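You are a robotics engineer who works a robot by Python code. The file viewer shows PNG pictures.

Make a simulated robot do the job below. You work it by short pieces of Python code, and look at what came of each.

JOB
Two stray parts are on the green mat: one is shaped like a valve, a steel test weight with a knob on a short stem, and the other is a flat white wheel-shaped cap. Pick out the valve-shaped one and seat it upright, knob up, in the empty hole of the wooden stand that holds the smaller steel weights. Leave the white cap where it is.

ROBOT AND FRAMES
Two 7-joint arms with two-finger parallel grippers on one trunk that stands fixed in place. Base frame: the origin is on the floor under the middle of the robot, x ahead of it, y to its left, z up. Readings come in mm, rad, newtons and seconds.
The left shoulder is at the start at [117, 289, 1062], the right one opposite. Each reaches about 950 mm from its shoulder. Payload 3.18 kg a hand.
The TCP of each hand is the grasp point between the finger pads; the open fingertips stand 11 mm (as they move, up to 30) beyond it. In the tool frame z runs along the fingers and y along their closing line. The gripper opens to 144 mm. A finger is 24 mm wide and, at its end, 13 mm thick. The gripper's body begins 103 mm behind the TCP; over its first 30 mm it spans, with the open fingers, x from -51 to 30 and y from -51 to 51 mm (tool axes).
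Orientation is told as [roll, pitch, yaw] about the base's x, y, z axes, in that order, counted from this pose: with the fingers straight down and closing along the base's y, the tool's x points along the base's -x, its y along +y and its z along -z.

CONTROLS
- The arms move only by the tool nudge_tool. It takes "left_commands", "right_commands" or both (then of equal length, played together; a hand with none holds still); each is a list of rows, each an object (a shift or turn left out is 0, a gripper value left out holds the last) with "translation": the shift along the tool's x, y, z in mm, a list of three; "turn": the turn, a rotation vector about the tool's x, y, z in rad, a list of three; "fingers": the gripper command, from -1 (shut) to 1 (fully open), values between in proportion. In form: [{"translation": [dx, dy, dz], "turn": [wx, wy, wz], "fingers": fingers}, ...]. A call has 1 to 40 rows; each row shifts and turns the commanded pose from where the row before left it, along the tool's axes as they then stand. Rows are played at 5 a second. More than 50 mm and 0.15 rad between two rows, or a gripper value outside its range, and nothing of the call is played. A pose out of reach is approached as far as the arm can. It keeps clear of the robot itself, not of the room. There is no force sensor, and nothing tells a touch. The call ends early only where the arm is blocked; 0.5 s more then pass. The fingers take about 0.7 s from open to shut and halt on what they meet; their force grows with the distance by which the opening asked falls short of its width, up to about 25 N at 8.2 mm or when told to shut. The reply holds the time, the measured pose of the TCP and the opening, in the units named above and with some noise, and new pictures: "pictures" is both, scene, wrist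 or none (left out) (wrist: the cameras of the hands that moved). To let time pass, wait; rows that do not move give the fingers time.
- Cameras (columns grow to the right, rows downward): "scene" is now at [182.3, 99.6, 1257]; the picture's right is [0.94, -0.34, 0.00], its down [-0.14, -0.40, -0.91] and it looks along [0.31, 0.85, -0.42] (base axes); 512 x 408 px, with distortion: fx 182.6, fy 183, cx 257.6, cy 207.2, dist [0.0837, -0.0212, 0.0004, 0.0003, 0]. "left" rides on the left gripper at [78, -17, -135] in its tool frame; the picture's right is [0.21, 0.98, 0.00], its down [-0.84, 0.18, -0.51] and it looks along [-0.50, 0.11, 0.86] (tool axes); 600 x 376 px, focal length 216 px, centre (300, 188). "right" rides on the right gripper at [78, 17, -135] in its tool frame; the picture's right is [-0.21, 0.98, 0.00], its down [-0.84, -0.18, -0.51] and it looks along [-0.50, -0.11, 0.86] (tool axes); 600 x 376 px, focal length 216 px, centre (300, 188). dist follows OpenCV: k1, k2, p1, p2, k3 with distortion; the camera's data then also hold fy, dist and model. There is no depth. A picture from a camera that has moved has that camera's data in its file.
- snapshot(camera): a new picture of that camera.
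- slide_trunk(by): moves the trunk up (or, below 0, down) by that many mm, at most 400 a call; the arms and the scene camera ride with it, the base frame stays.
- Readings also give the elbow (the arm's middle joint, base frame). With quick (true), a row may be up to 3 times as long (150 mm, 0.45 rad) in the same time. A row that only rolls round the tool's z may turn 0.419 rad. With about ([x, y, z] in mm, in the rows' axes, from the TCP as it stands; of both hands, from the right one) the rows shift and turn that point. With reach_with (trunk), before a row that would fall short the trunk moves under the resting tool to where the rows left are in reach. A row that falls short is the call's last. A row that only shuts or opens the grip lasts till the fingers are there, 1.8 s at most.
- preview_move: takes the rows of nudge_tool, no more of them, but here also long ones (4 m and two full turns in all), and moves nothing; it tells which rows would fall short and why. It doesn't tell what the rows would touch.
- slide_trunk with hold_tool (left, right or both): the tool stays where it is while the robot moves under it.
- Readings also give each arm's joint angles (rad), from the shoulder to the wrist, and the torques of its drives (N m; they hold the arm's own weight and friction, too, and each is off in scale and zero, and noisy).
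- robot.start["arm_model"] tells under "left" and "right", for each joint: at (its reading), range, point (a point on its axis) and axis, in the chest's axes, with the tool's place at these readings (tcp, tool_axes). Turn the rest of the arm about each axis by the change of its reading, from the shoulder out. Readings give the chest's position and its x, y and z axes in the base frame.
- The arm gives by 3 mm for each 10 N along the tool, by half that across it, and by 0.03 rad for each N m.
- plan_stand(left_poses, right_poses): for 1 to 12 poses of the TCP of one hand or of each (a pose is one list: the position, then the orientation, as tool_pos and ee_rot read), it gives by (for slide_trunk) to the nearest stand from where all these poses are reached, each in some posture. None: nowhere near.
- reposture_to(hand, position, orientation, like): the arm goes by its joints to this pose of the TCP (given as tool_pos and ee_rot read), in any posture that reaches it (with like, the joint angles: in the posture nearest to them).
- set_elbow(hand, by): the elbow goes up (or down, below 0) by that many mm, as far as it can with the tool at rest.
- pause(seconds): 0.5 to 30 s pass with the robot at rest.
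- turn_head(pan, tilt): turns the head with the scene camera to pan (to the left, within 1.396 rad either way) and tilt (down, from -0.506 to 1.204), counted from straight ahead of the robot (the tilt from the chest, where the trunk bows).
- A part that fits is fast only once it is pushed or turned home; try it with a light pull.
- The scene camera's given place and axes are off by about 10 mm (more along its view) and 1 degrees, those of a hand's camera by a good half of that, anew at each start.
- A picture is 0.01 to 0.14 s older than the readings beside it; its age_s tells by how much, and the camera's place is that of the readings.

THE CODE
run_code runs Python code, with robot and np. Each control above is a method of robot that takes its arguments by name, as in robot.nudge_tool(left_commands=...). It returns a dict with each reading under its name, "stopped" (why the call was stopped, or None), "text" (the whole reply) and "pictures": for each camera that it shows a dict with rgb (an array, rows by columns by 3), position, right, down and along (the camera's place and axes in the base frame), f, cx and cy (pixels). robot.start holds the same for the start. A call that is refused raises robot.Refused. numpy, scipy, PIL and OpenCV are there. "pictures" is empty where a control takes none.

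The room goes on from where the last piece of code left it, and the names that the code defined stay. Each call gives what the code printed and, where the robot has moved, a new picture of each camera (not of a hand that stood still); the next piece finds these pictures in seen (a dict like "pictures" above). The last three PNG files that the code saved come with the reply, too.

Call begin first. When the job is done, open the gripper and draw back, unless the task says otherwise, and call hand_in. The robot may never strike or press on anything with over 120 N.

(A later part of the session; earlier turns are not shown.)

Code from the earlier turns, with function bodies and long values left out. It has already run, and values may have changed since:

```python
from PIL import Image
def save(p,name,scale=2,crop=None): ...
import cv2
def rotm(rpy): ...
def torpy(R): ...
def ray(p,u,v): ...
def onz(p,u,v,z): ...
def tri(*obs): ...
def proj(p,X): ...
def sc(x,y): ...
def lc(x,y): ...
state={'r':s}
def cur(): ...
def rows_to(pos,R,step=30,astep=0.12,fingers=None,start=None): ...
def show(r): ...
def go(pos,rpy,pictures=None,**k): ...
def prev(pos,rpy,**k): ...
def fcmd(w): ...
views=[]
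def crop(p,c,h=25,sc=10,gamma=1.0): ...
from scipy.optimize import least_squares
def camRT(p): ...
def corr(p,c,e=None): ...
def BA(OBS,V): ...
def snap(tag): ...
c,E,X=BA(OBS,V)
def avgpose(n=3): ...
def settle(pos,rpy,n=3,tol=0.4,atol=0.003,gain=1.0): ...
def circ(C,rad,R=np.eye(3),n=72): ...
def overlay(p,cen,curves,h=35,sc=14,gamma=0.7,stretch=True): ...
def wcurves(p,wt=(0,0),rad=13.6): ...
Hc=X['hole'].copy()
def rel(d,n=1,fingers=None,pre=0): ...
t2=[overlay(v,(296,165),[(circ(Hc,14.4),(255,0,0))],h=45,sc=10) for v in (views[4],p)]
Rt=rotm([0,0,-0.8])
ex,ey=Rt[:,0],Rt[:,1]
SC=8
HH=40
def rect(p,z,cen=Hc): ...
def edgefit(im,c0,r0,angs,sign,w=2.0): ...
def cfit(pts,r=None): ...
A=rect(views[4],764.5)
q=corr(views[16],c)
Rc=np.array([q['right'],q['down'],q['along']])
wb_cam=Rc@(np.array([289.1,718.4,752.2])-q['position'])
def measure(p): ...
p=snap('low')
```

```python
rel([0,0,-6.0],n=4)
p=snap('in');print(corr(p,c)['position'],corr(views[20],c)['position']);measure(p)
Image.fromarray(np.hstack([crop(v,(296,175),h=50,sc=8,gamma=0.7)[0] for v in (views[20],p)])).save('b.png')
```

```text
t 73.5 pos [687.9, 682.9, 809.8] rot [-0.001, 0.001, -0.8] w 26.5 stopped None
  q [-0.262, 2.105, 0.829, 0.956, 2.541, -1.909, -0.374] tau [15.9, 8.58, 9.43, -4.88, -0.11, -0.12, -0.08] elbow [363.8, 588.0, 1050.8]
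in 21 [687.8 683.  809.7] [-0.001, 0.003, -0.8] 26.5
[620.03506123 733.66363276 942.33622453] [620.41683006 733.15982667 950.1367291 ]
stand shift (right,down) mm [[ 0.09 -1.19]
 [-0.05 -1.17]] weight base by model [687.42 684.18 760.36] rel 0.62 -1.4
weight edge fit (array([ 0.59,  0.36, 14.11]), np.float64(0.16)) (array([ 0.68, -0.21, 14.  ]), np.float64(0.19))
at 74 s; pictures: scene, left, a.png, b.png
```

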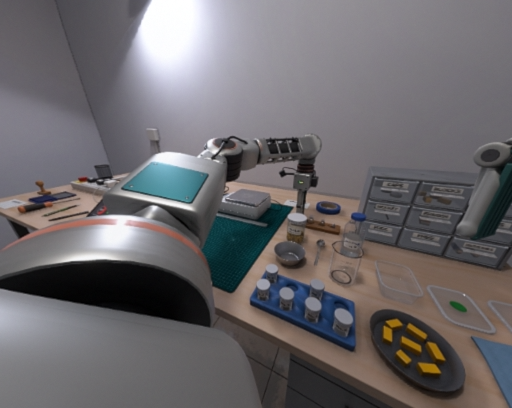

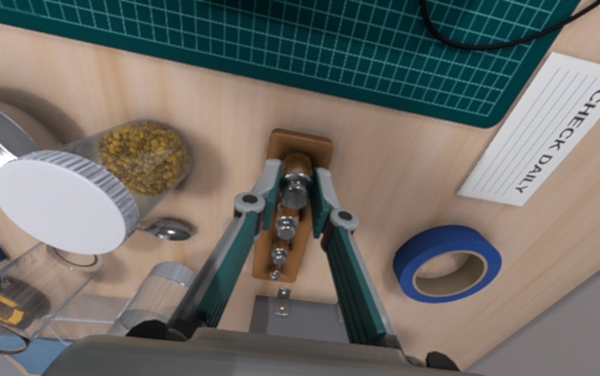

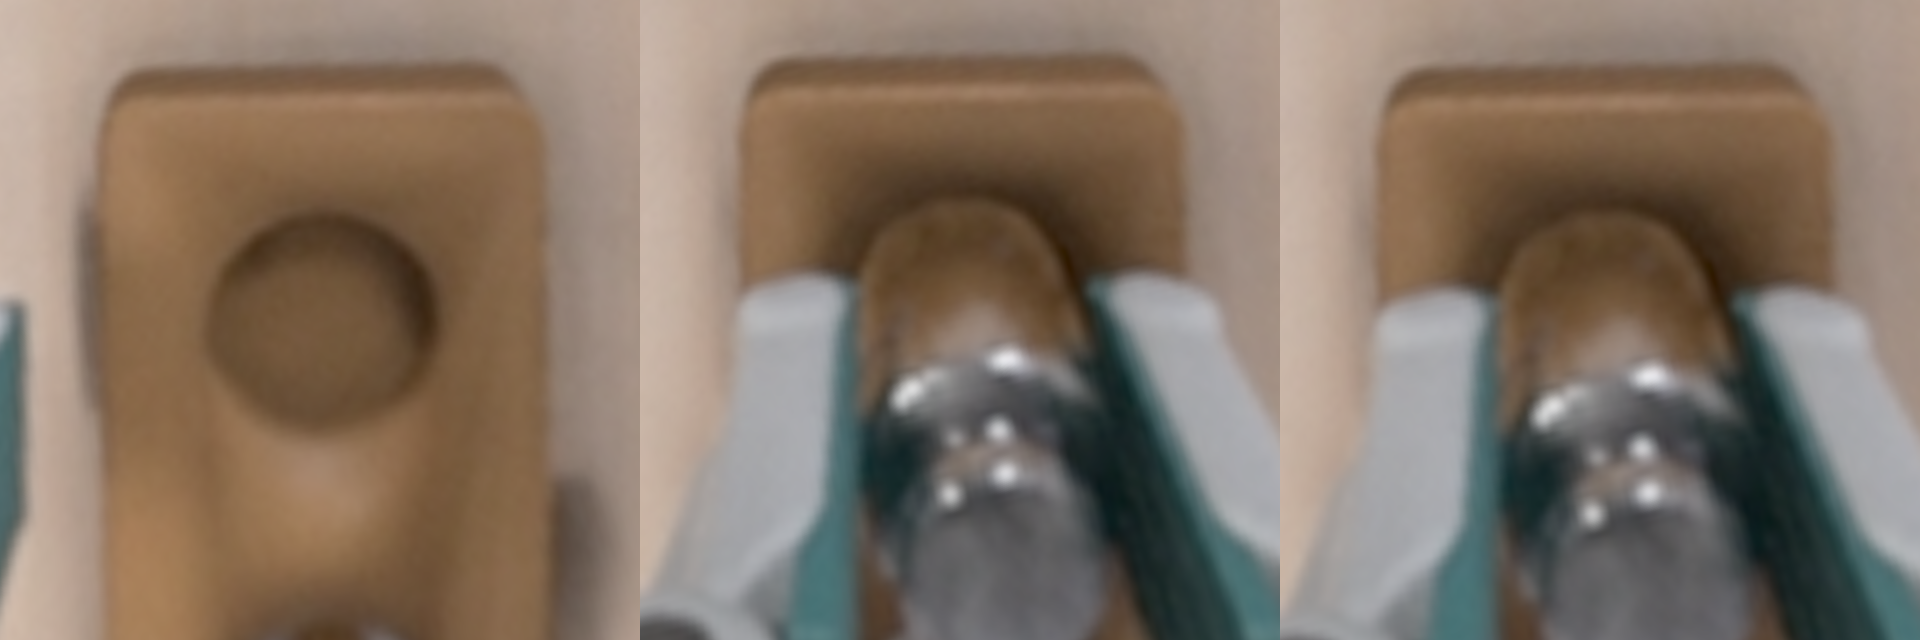

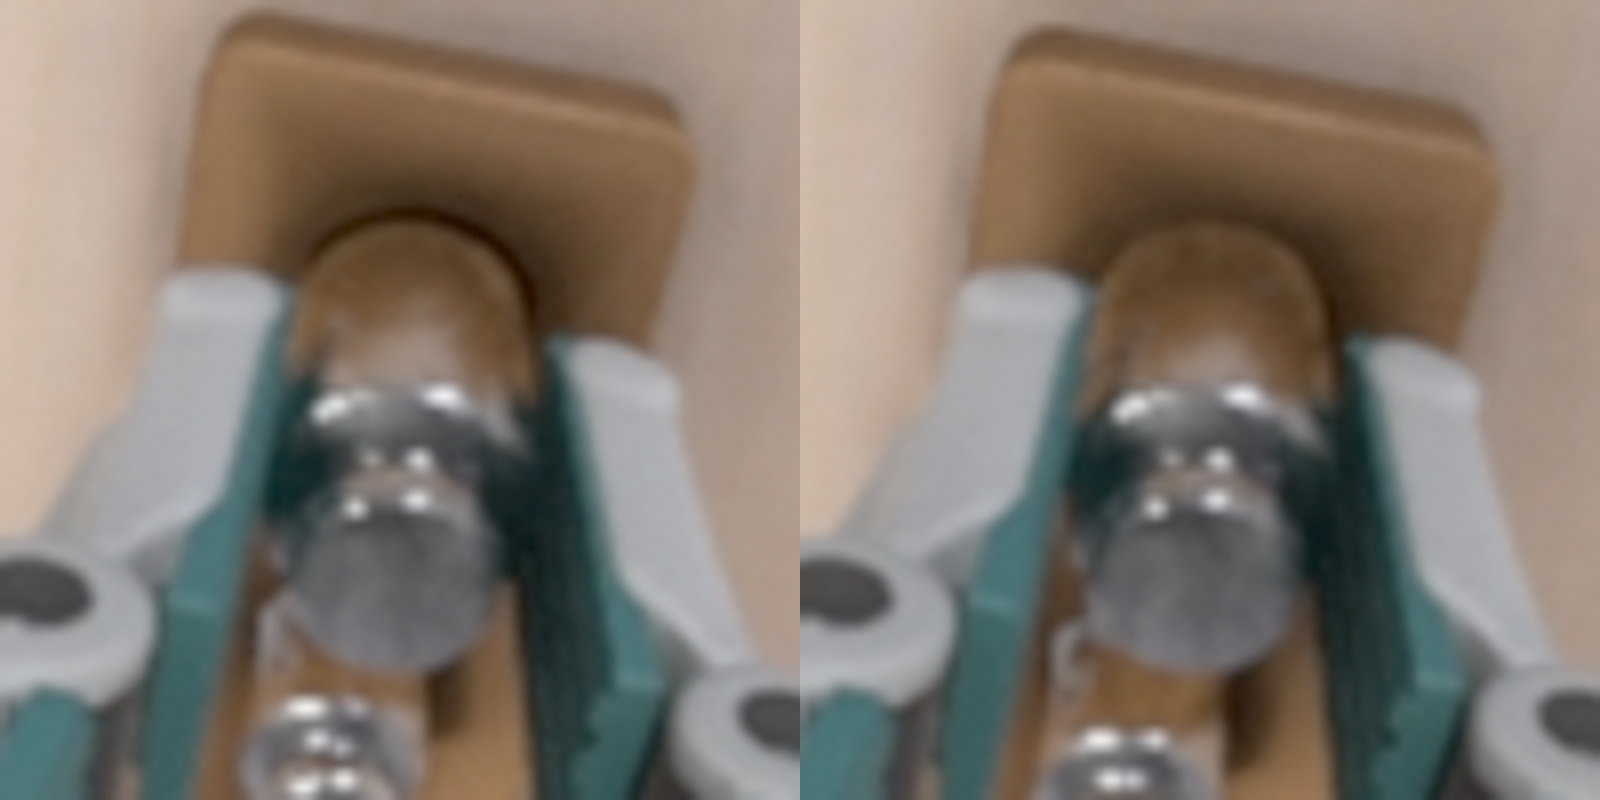

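```python
def tau(n=3):
    T=[]
    for i in range(n):
        r=robot.pause(seconds=0.5);T.append(r['left_joint torques'])
    state['r']=r;return np.mean(T,0)
T0=tau();print(T0.round(2))
for k in range(6):
    robot.nudge_tool(left_commands=[{'translation':[0,0,1.0]}]*2)
    T=tau(2);p=snap('in');dT=T-T0
    print('   dT',dT.round(2),'cam z',corr(p,c)['position'][2].round(1))
    if np.linalg.norm(dT[:4])>2.0: break
Image.fromarray(np.hstack([crop(v,(296,175),h=50,sc=8,gamma=0.7)[0] for v in (views[21],p)])).save('b.png')
```

```text
[16.14  9.03  9.33 -5.23 -0.07 -0.19 -0.04]
in 22 [687.2 683.2 807.8] [-0.001, 0.003, -0.8] 26.5
   dT [ 0.11 -0.06  0.06  0.03  0.01 -0.   -0.  ] cam z 940.4
in 23 [687.9 681.9 806.8] [-0.001, 0.001, -0.8] 26.5
   dT [ 0.02 -0.24  0.11 -0.2   0.   -0.01  0.  ] cam z 938.9
in 24 [688.7 681.6 804.6] [-0.001, 0.001, -0.8] 26.5
   dT [-0.14 -0.23 -0.14  0.01  0.02 -0.01 -0.01] cam z 937.6
in 25 [688.7 681.4 804.5] [-0.001, 0.003, -0.8] 26.5
   dT [-2.18 -1.02 -1.69  1.34  0.26  0.09  0.01] cam z 937.6
at 85 s; pictures: scene, left, b.png
```

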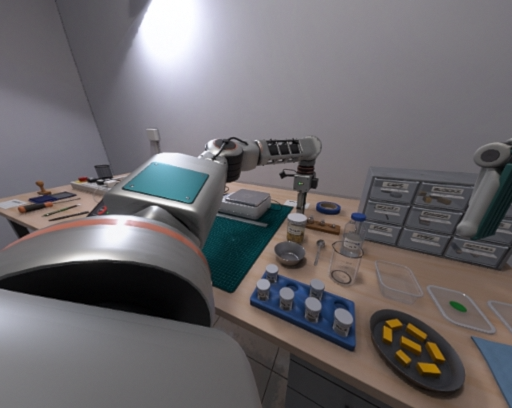

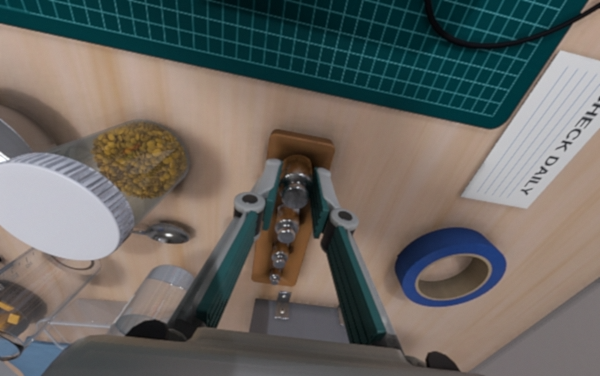

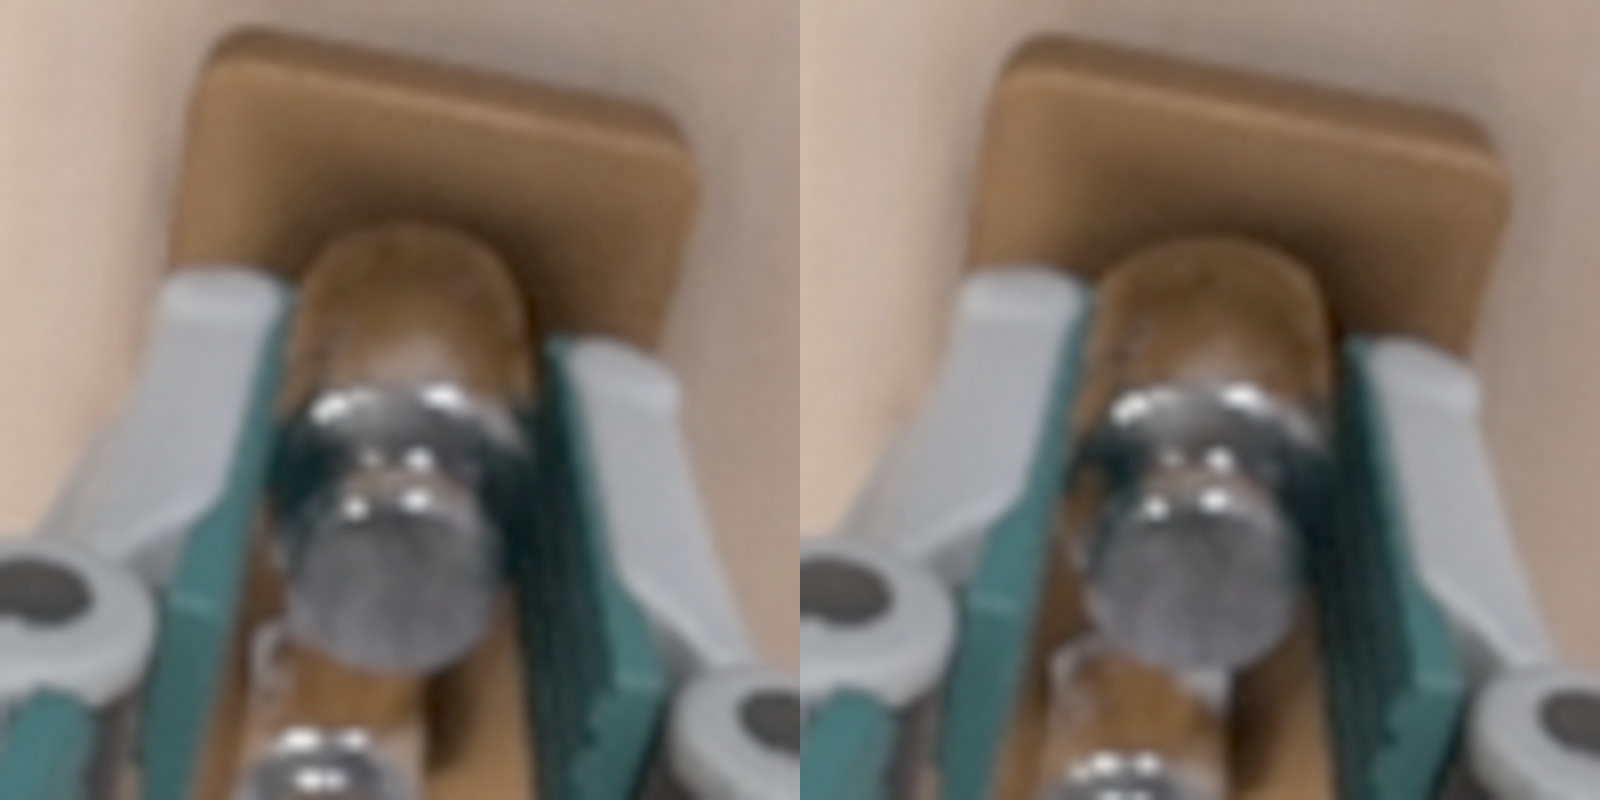

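```python
robot.nudge_tool(left_commands=[{'translation':[0,0,1.0]}]*2)
T=tau(2);p=snap('in');print('   dT',(T-T0).round(2),'cam z',corr(p,c)['position'][2].round(1))
Image.fromarray(np.hstack([crop(v,(296,175),h=50,sc=8,gamma=0.7)[0] for v in (views[25],p)])).save('b.png')
robot.nudge_tool(left_commands=[{'translation':[0,0,-1.5]}]*2)
T=tau(2);p=snap('in');print('   dT',(T-T0).round(2),'cam z',corr(p,c)['position'][2].round(1))
```

```text
in 26 [688.8 681.5 804.4] [0.001, 0.004, -0.799] 26.5
   dT [-3.37 -1.56 -2.64  0.89 -0.07  0.22 -0.02] cam z 937.4
in 27 [688.4 683.9 804.2] [0.002, 0.004, -0.8] 26.5
   dT [-1.42 -0.78 -1.28  0.59 -0.05  0.04  0.03] cam z 937.5
at 89 s; pictures: scene, b.png
```

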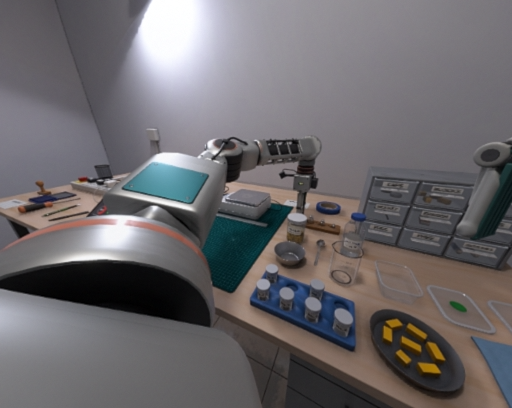

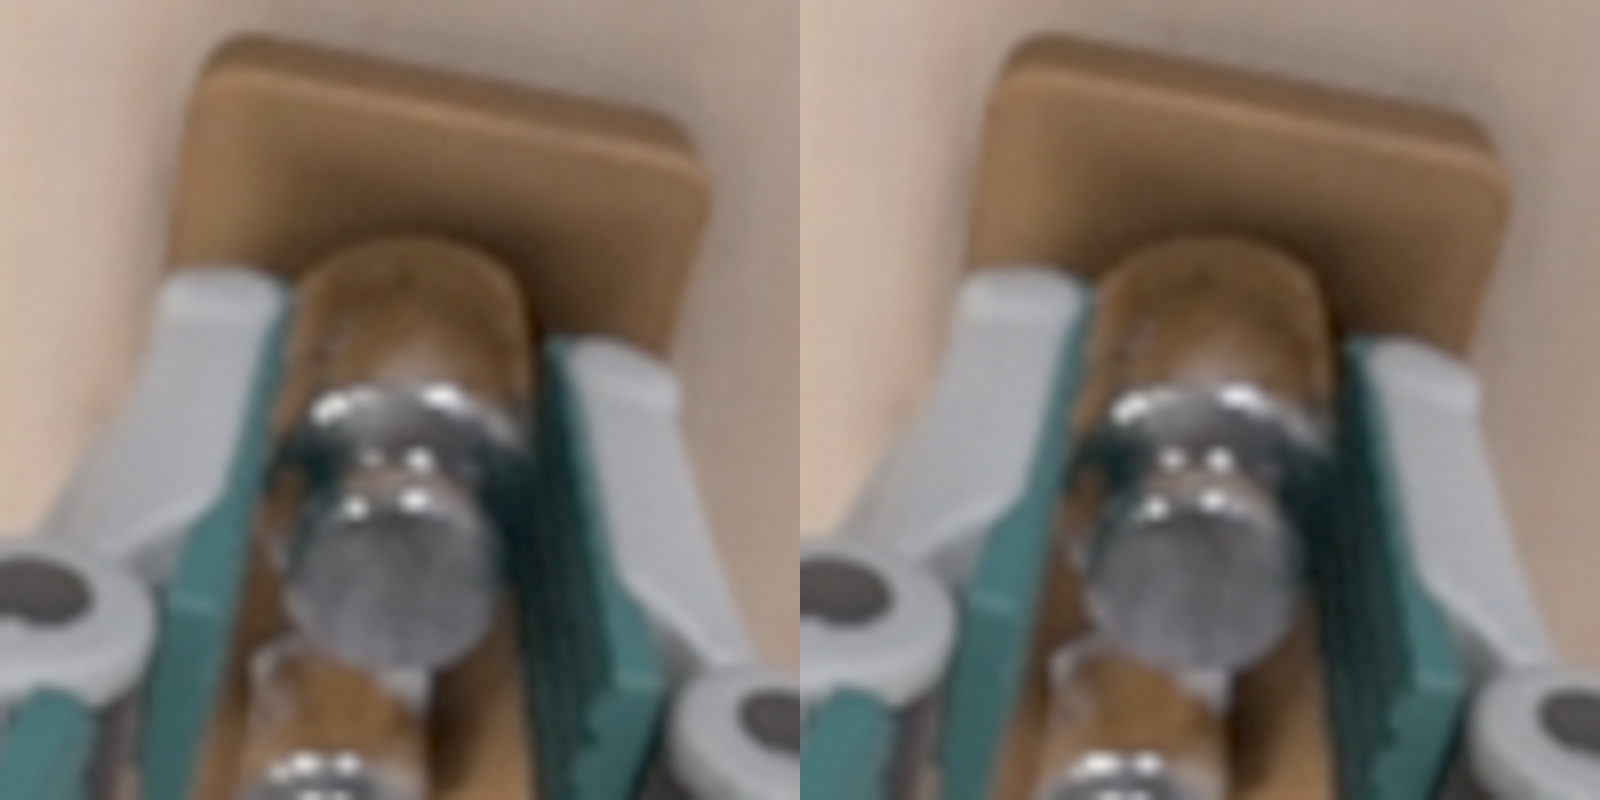

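```python
r=robot.nudge_tool(left_commands=[{'fingers':fcmd(w)} for w in (20,25,30,36,44,52)]+[{},{}]);show(r);state['r']=r
p1=snap('rel')
if state['r']['left_gripper_width']>45:
    rel([0,0,60],n=8)
p2=snap('up');save(p2,'l.png',2.5)
Image.fromarray(np.hstack([crop(v,(296,175),h=50,sc=8,gamma=0.7)[0] for v in (p1,p2)])).save('b.png')
```

```text
t 91.0 pos [689.7, 681.9, 803.7] rot [0.004, 0.004, -0.8] w 52.1 stopped None
  q [-0.269, 2.1, 0.827, 0.969, 2.529, -1.89, -0.379] tau [15.12, 8.65, 8.76, -5.12, -0.03, -0.22, -0.04] elbow [363.3, 593.2, 1050.7]
rel 28 [689.7 681.8 803.6] [0.004, 0.004, -0.8] 52.1
t 93.7 pos [688.5, 682.0, 863.6] rot [0.002, 0.002, -0.8] w 52.1 stopped None
  q [-0.183, 2.154, 0.833, 0.878, 2.627, -2.058, -0.33] tau [16.08, 9.57, 8.13, -5.05, 0.01, -0.24, 0.01] elbow [367.6, 580.5, 1071.3]
up 29 [688.4 681.8 864.1] [0.004, 0.004, -0.8] 52.1
at 94 s; pictures: scene, left, l.png, b.png
```

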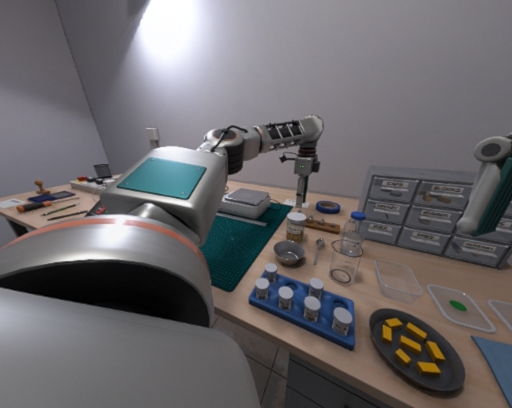

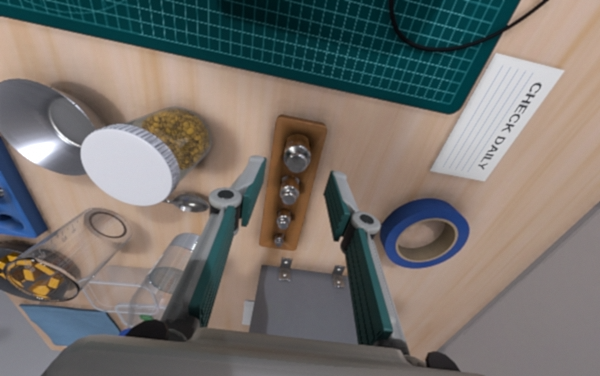

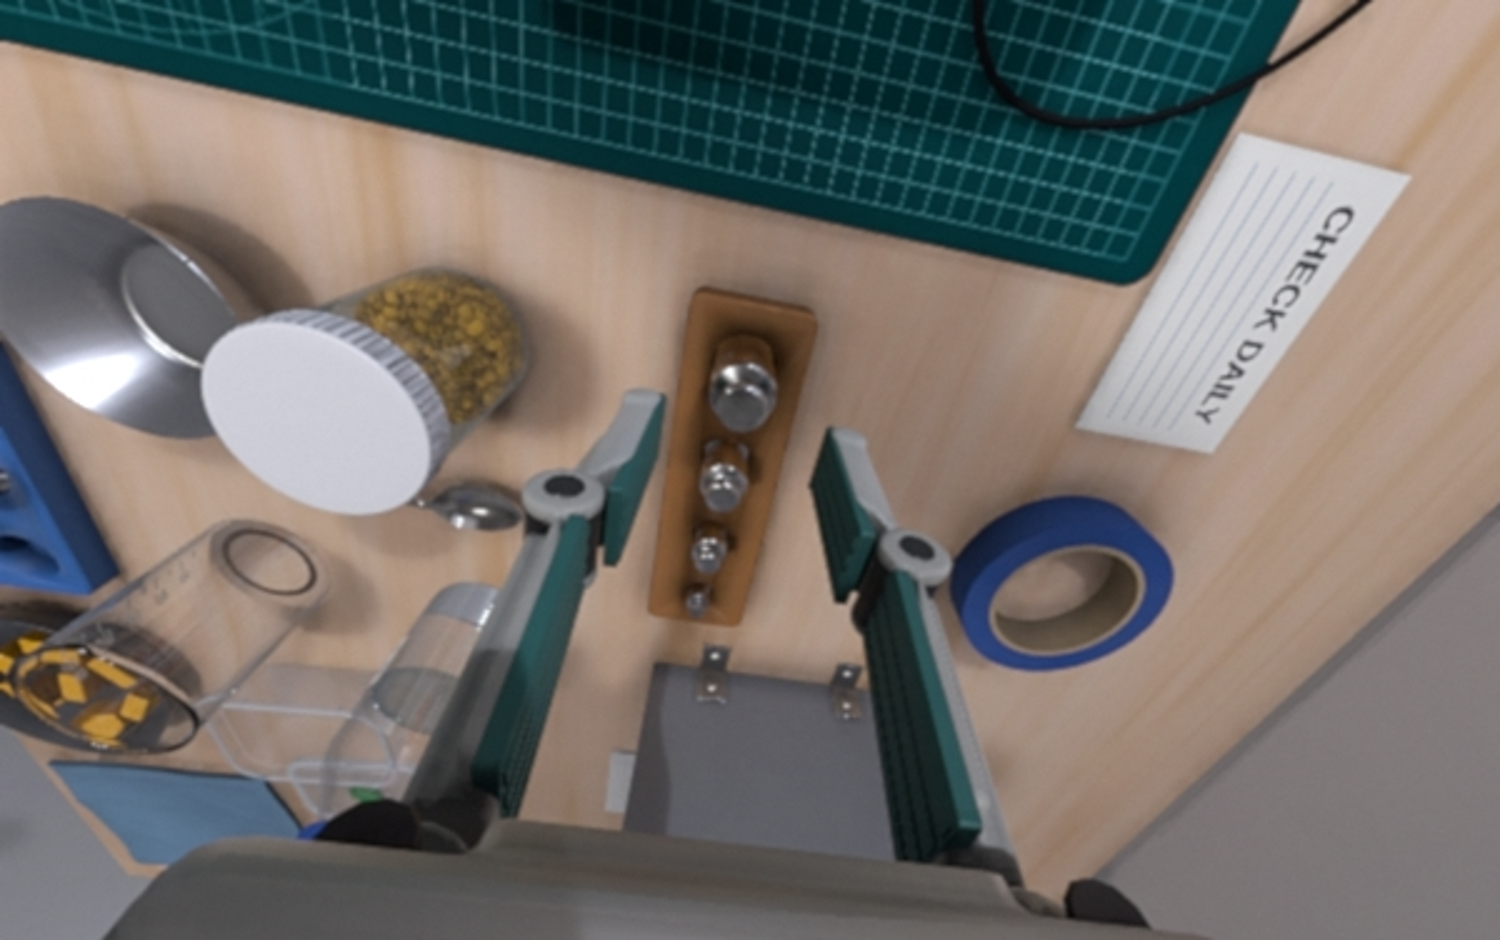

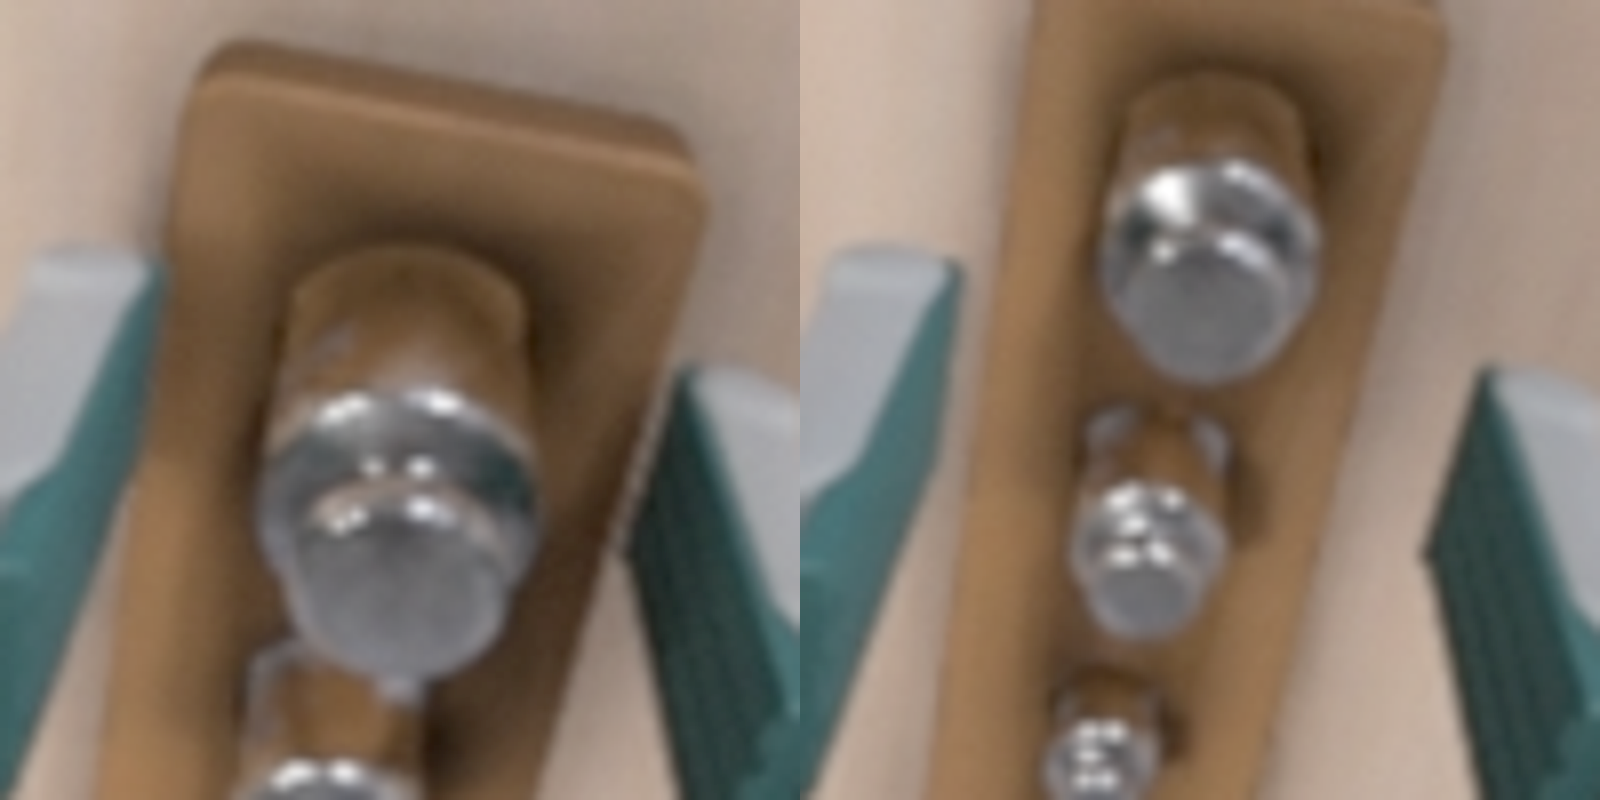

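```python
r=go([660,690,900],[0,0,0.0],astep=0.12)
r=go([590,680,915],[0,0,0.77])
pa=snap('chk')
r=go([470,660,950],[0,0,0.77],fingers=1)
pb=snap('chk');save(pb,'l.png',2.5)
def model(z0):
    return [(circ([688,682.7,764.5],14.1),(255,0,0)),(circ([688,682.7,z0+39.1],13.6),(255,0,255)),(circ([688,682.7,z0+53.3],10),(0,255,255))]
Image.fromarray(np.hstack([overlay(v,proj(corr(v,c),[688,682.7,785]),model(755),h=30,sc=10) for v in (p2,pa,pb)])).save('a.png')
print('cap now',onz(corr(pb,c),*proj(corr(pb,c),X['cap']),760),'expected px',proj(corr(pb,c),X['cap'])*2.5)
r=robot.snapshot(camera='scene');save(r['pictures']['scene'],'s.png',6,(160,160,400,300))
```

```text
t 96.2 pos [660.5, 690.8, 900.5] rot [-0.007, -0.001, -0.002] w 52.1 stopped None
  q [0.012, 2.164, 0.602, 0.915, 2.749, -2.079, 0.443] tau [14.44, 11.48, 7.77, -6.22, 0.03, -0.24, 0.0] elbow [346.5, 582.8, 1099.6]
t 98.1 pos [589.4, 680.6, 914.0] rot [0.008, -0.001, 0.77] w 52.1 stopped None
  q [0.4, 2.047, 0.333, 1.258, 2.714, -2.091, 1.353] tau [10.97, 14.64, 9.71, -5.49, -0.11, -0.11, -0.03] elbow [267.2, 609.0, 1111.1]
chk 30 [589.3 680.7 913.8] [0.01, -0.001, 0.772] 52.1
t 100.2 pos [470.2, 659.6, 949.5] rot [-0.005, -0.002, 0.769] w 143.8 stopped None
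  q [1.148, 1.977, -0.15, 1.614, 2.843, -2.349, 1.625] tau [5.45, 14.25, 10.56, -5.12, 0.05, -0.22, -0.09] elbow [149.3, 626.4, 1093.8]
chk 31 [469.8 659.9 949.8] [-0.003, 0.0, 0.769] 143.8
cap now [275.25408936 671.15822244 760.        ] expected px [1085.4974398   108.73249377]
at 101 s; pictures: scene, left, l.png, a.png, s.png
```

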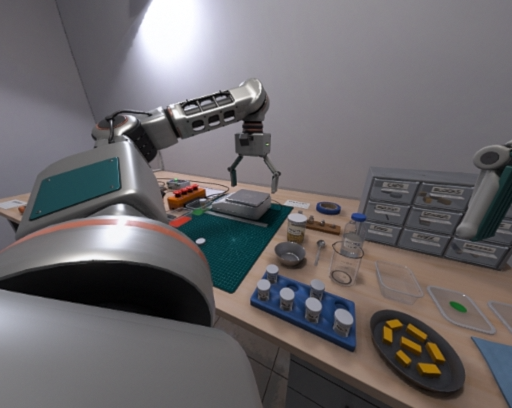

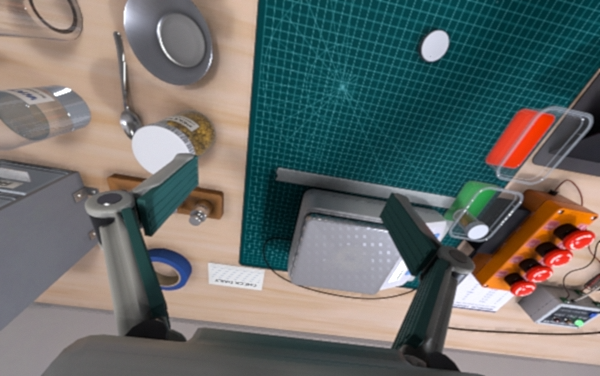

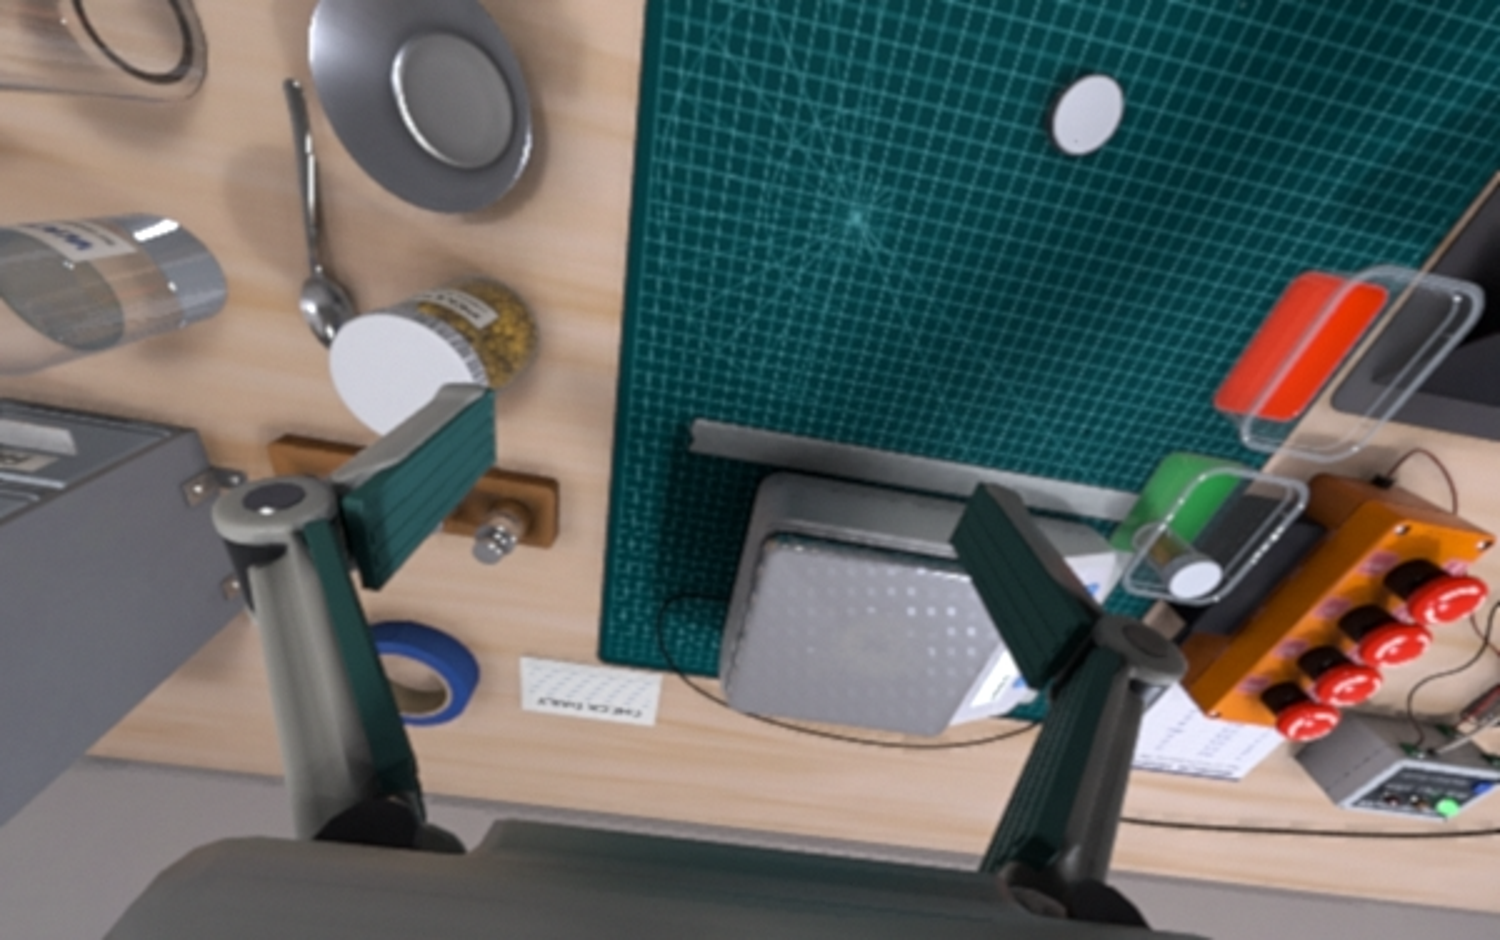

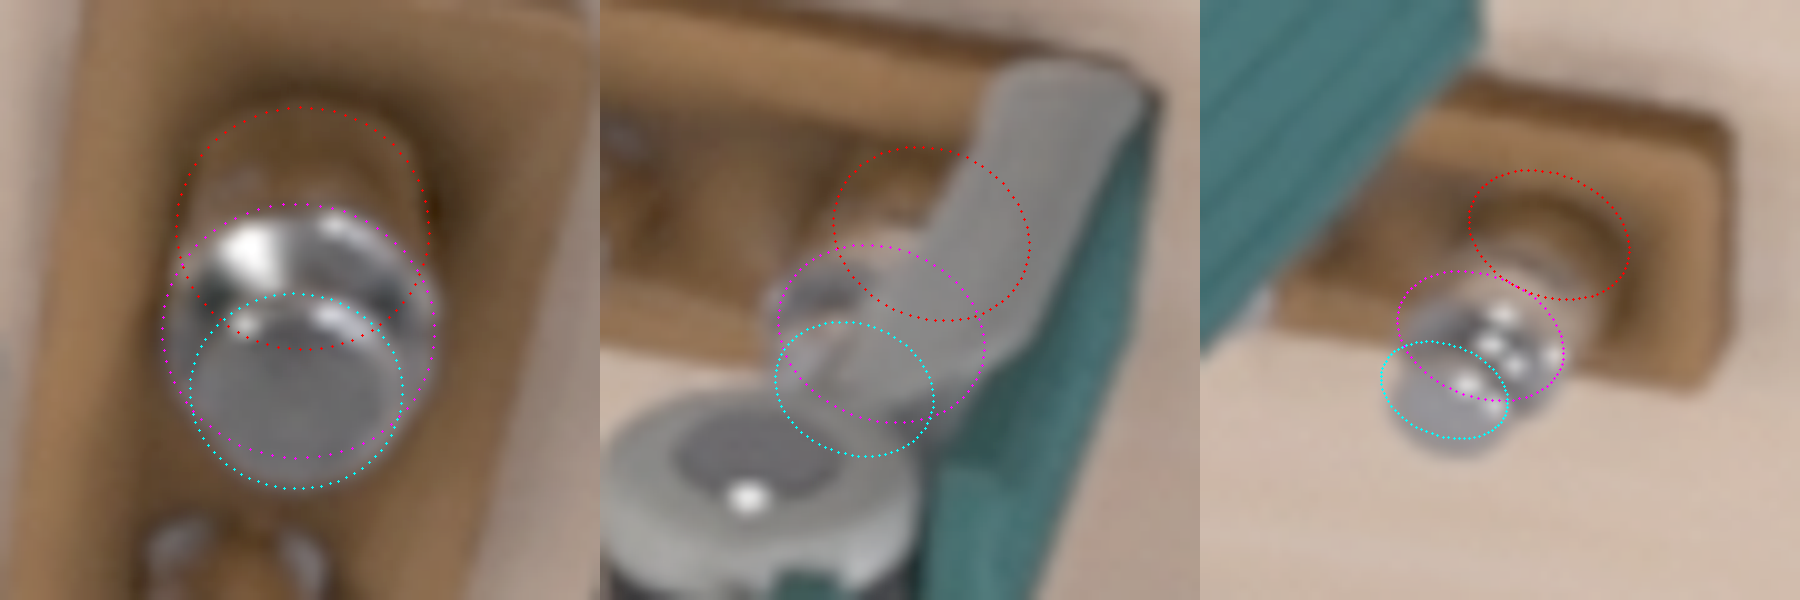

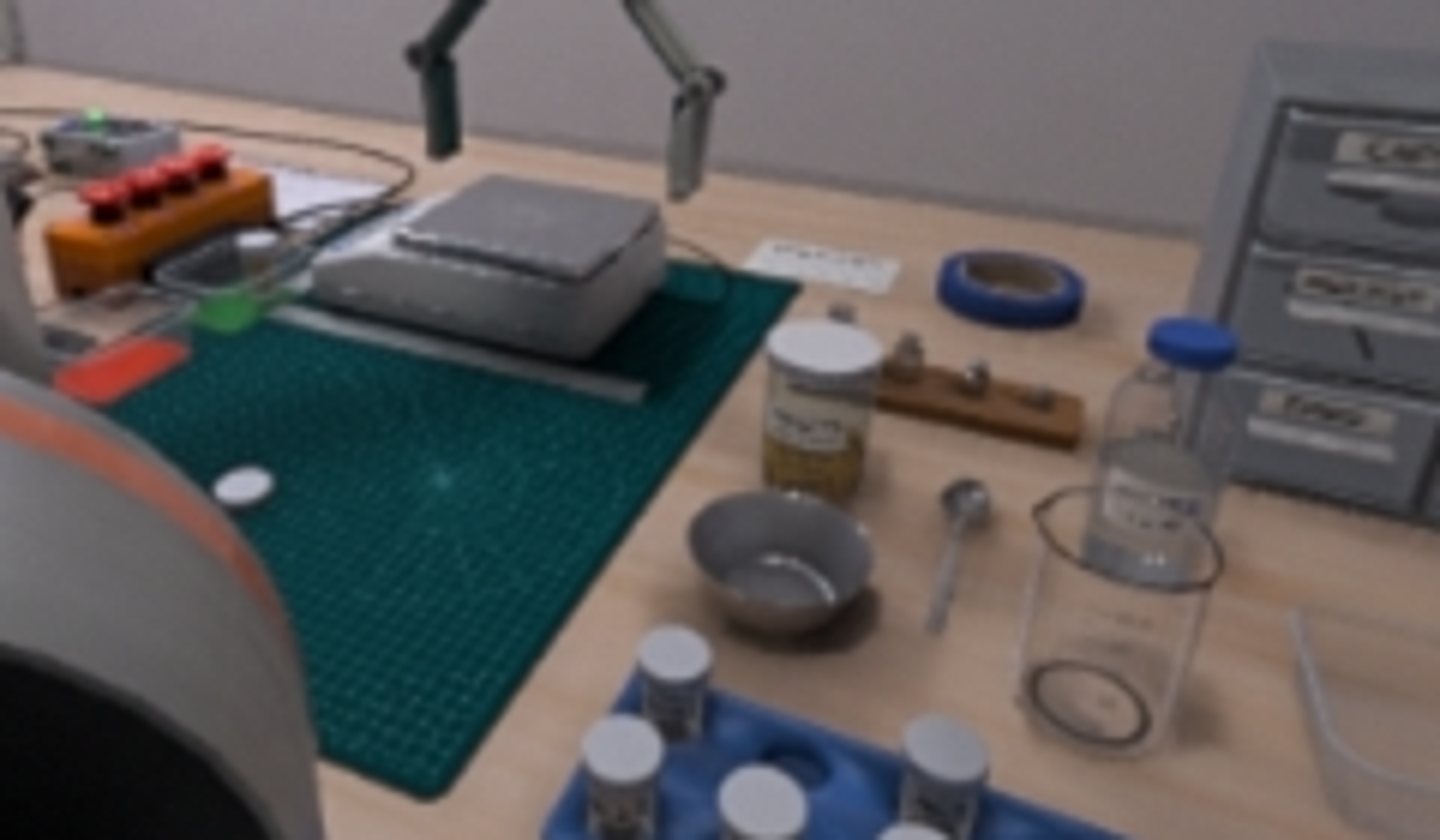

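Request:
hand_in()

```text
Handed in.
```

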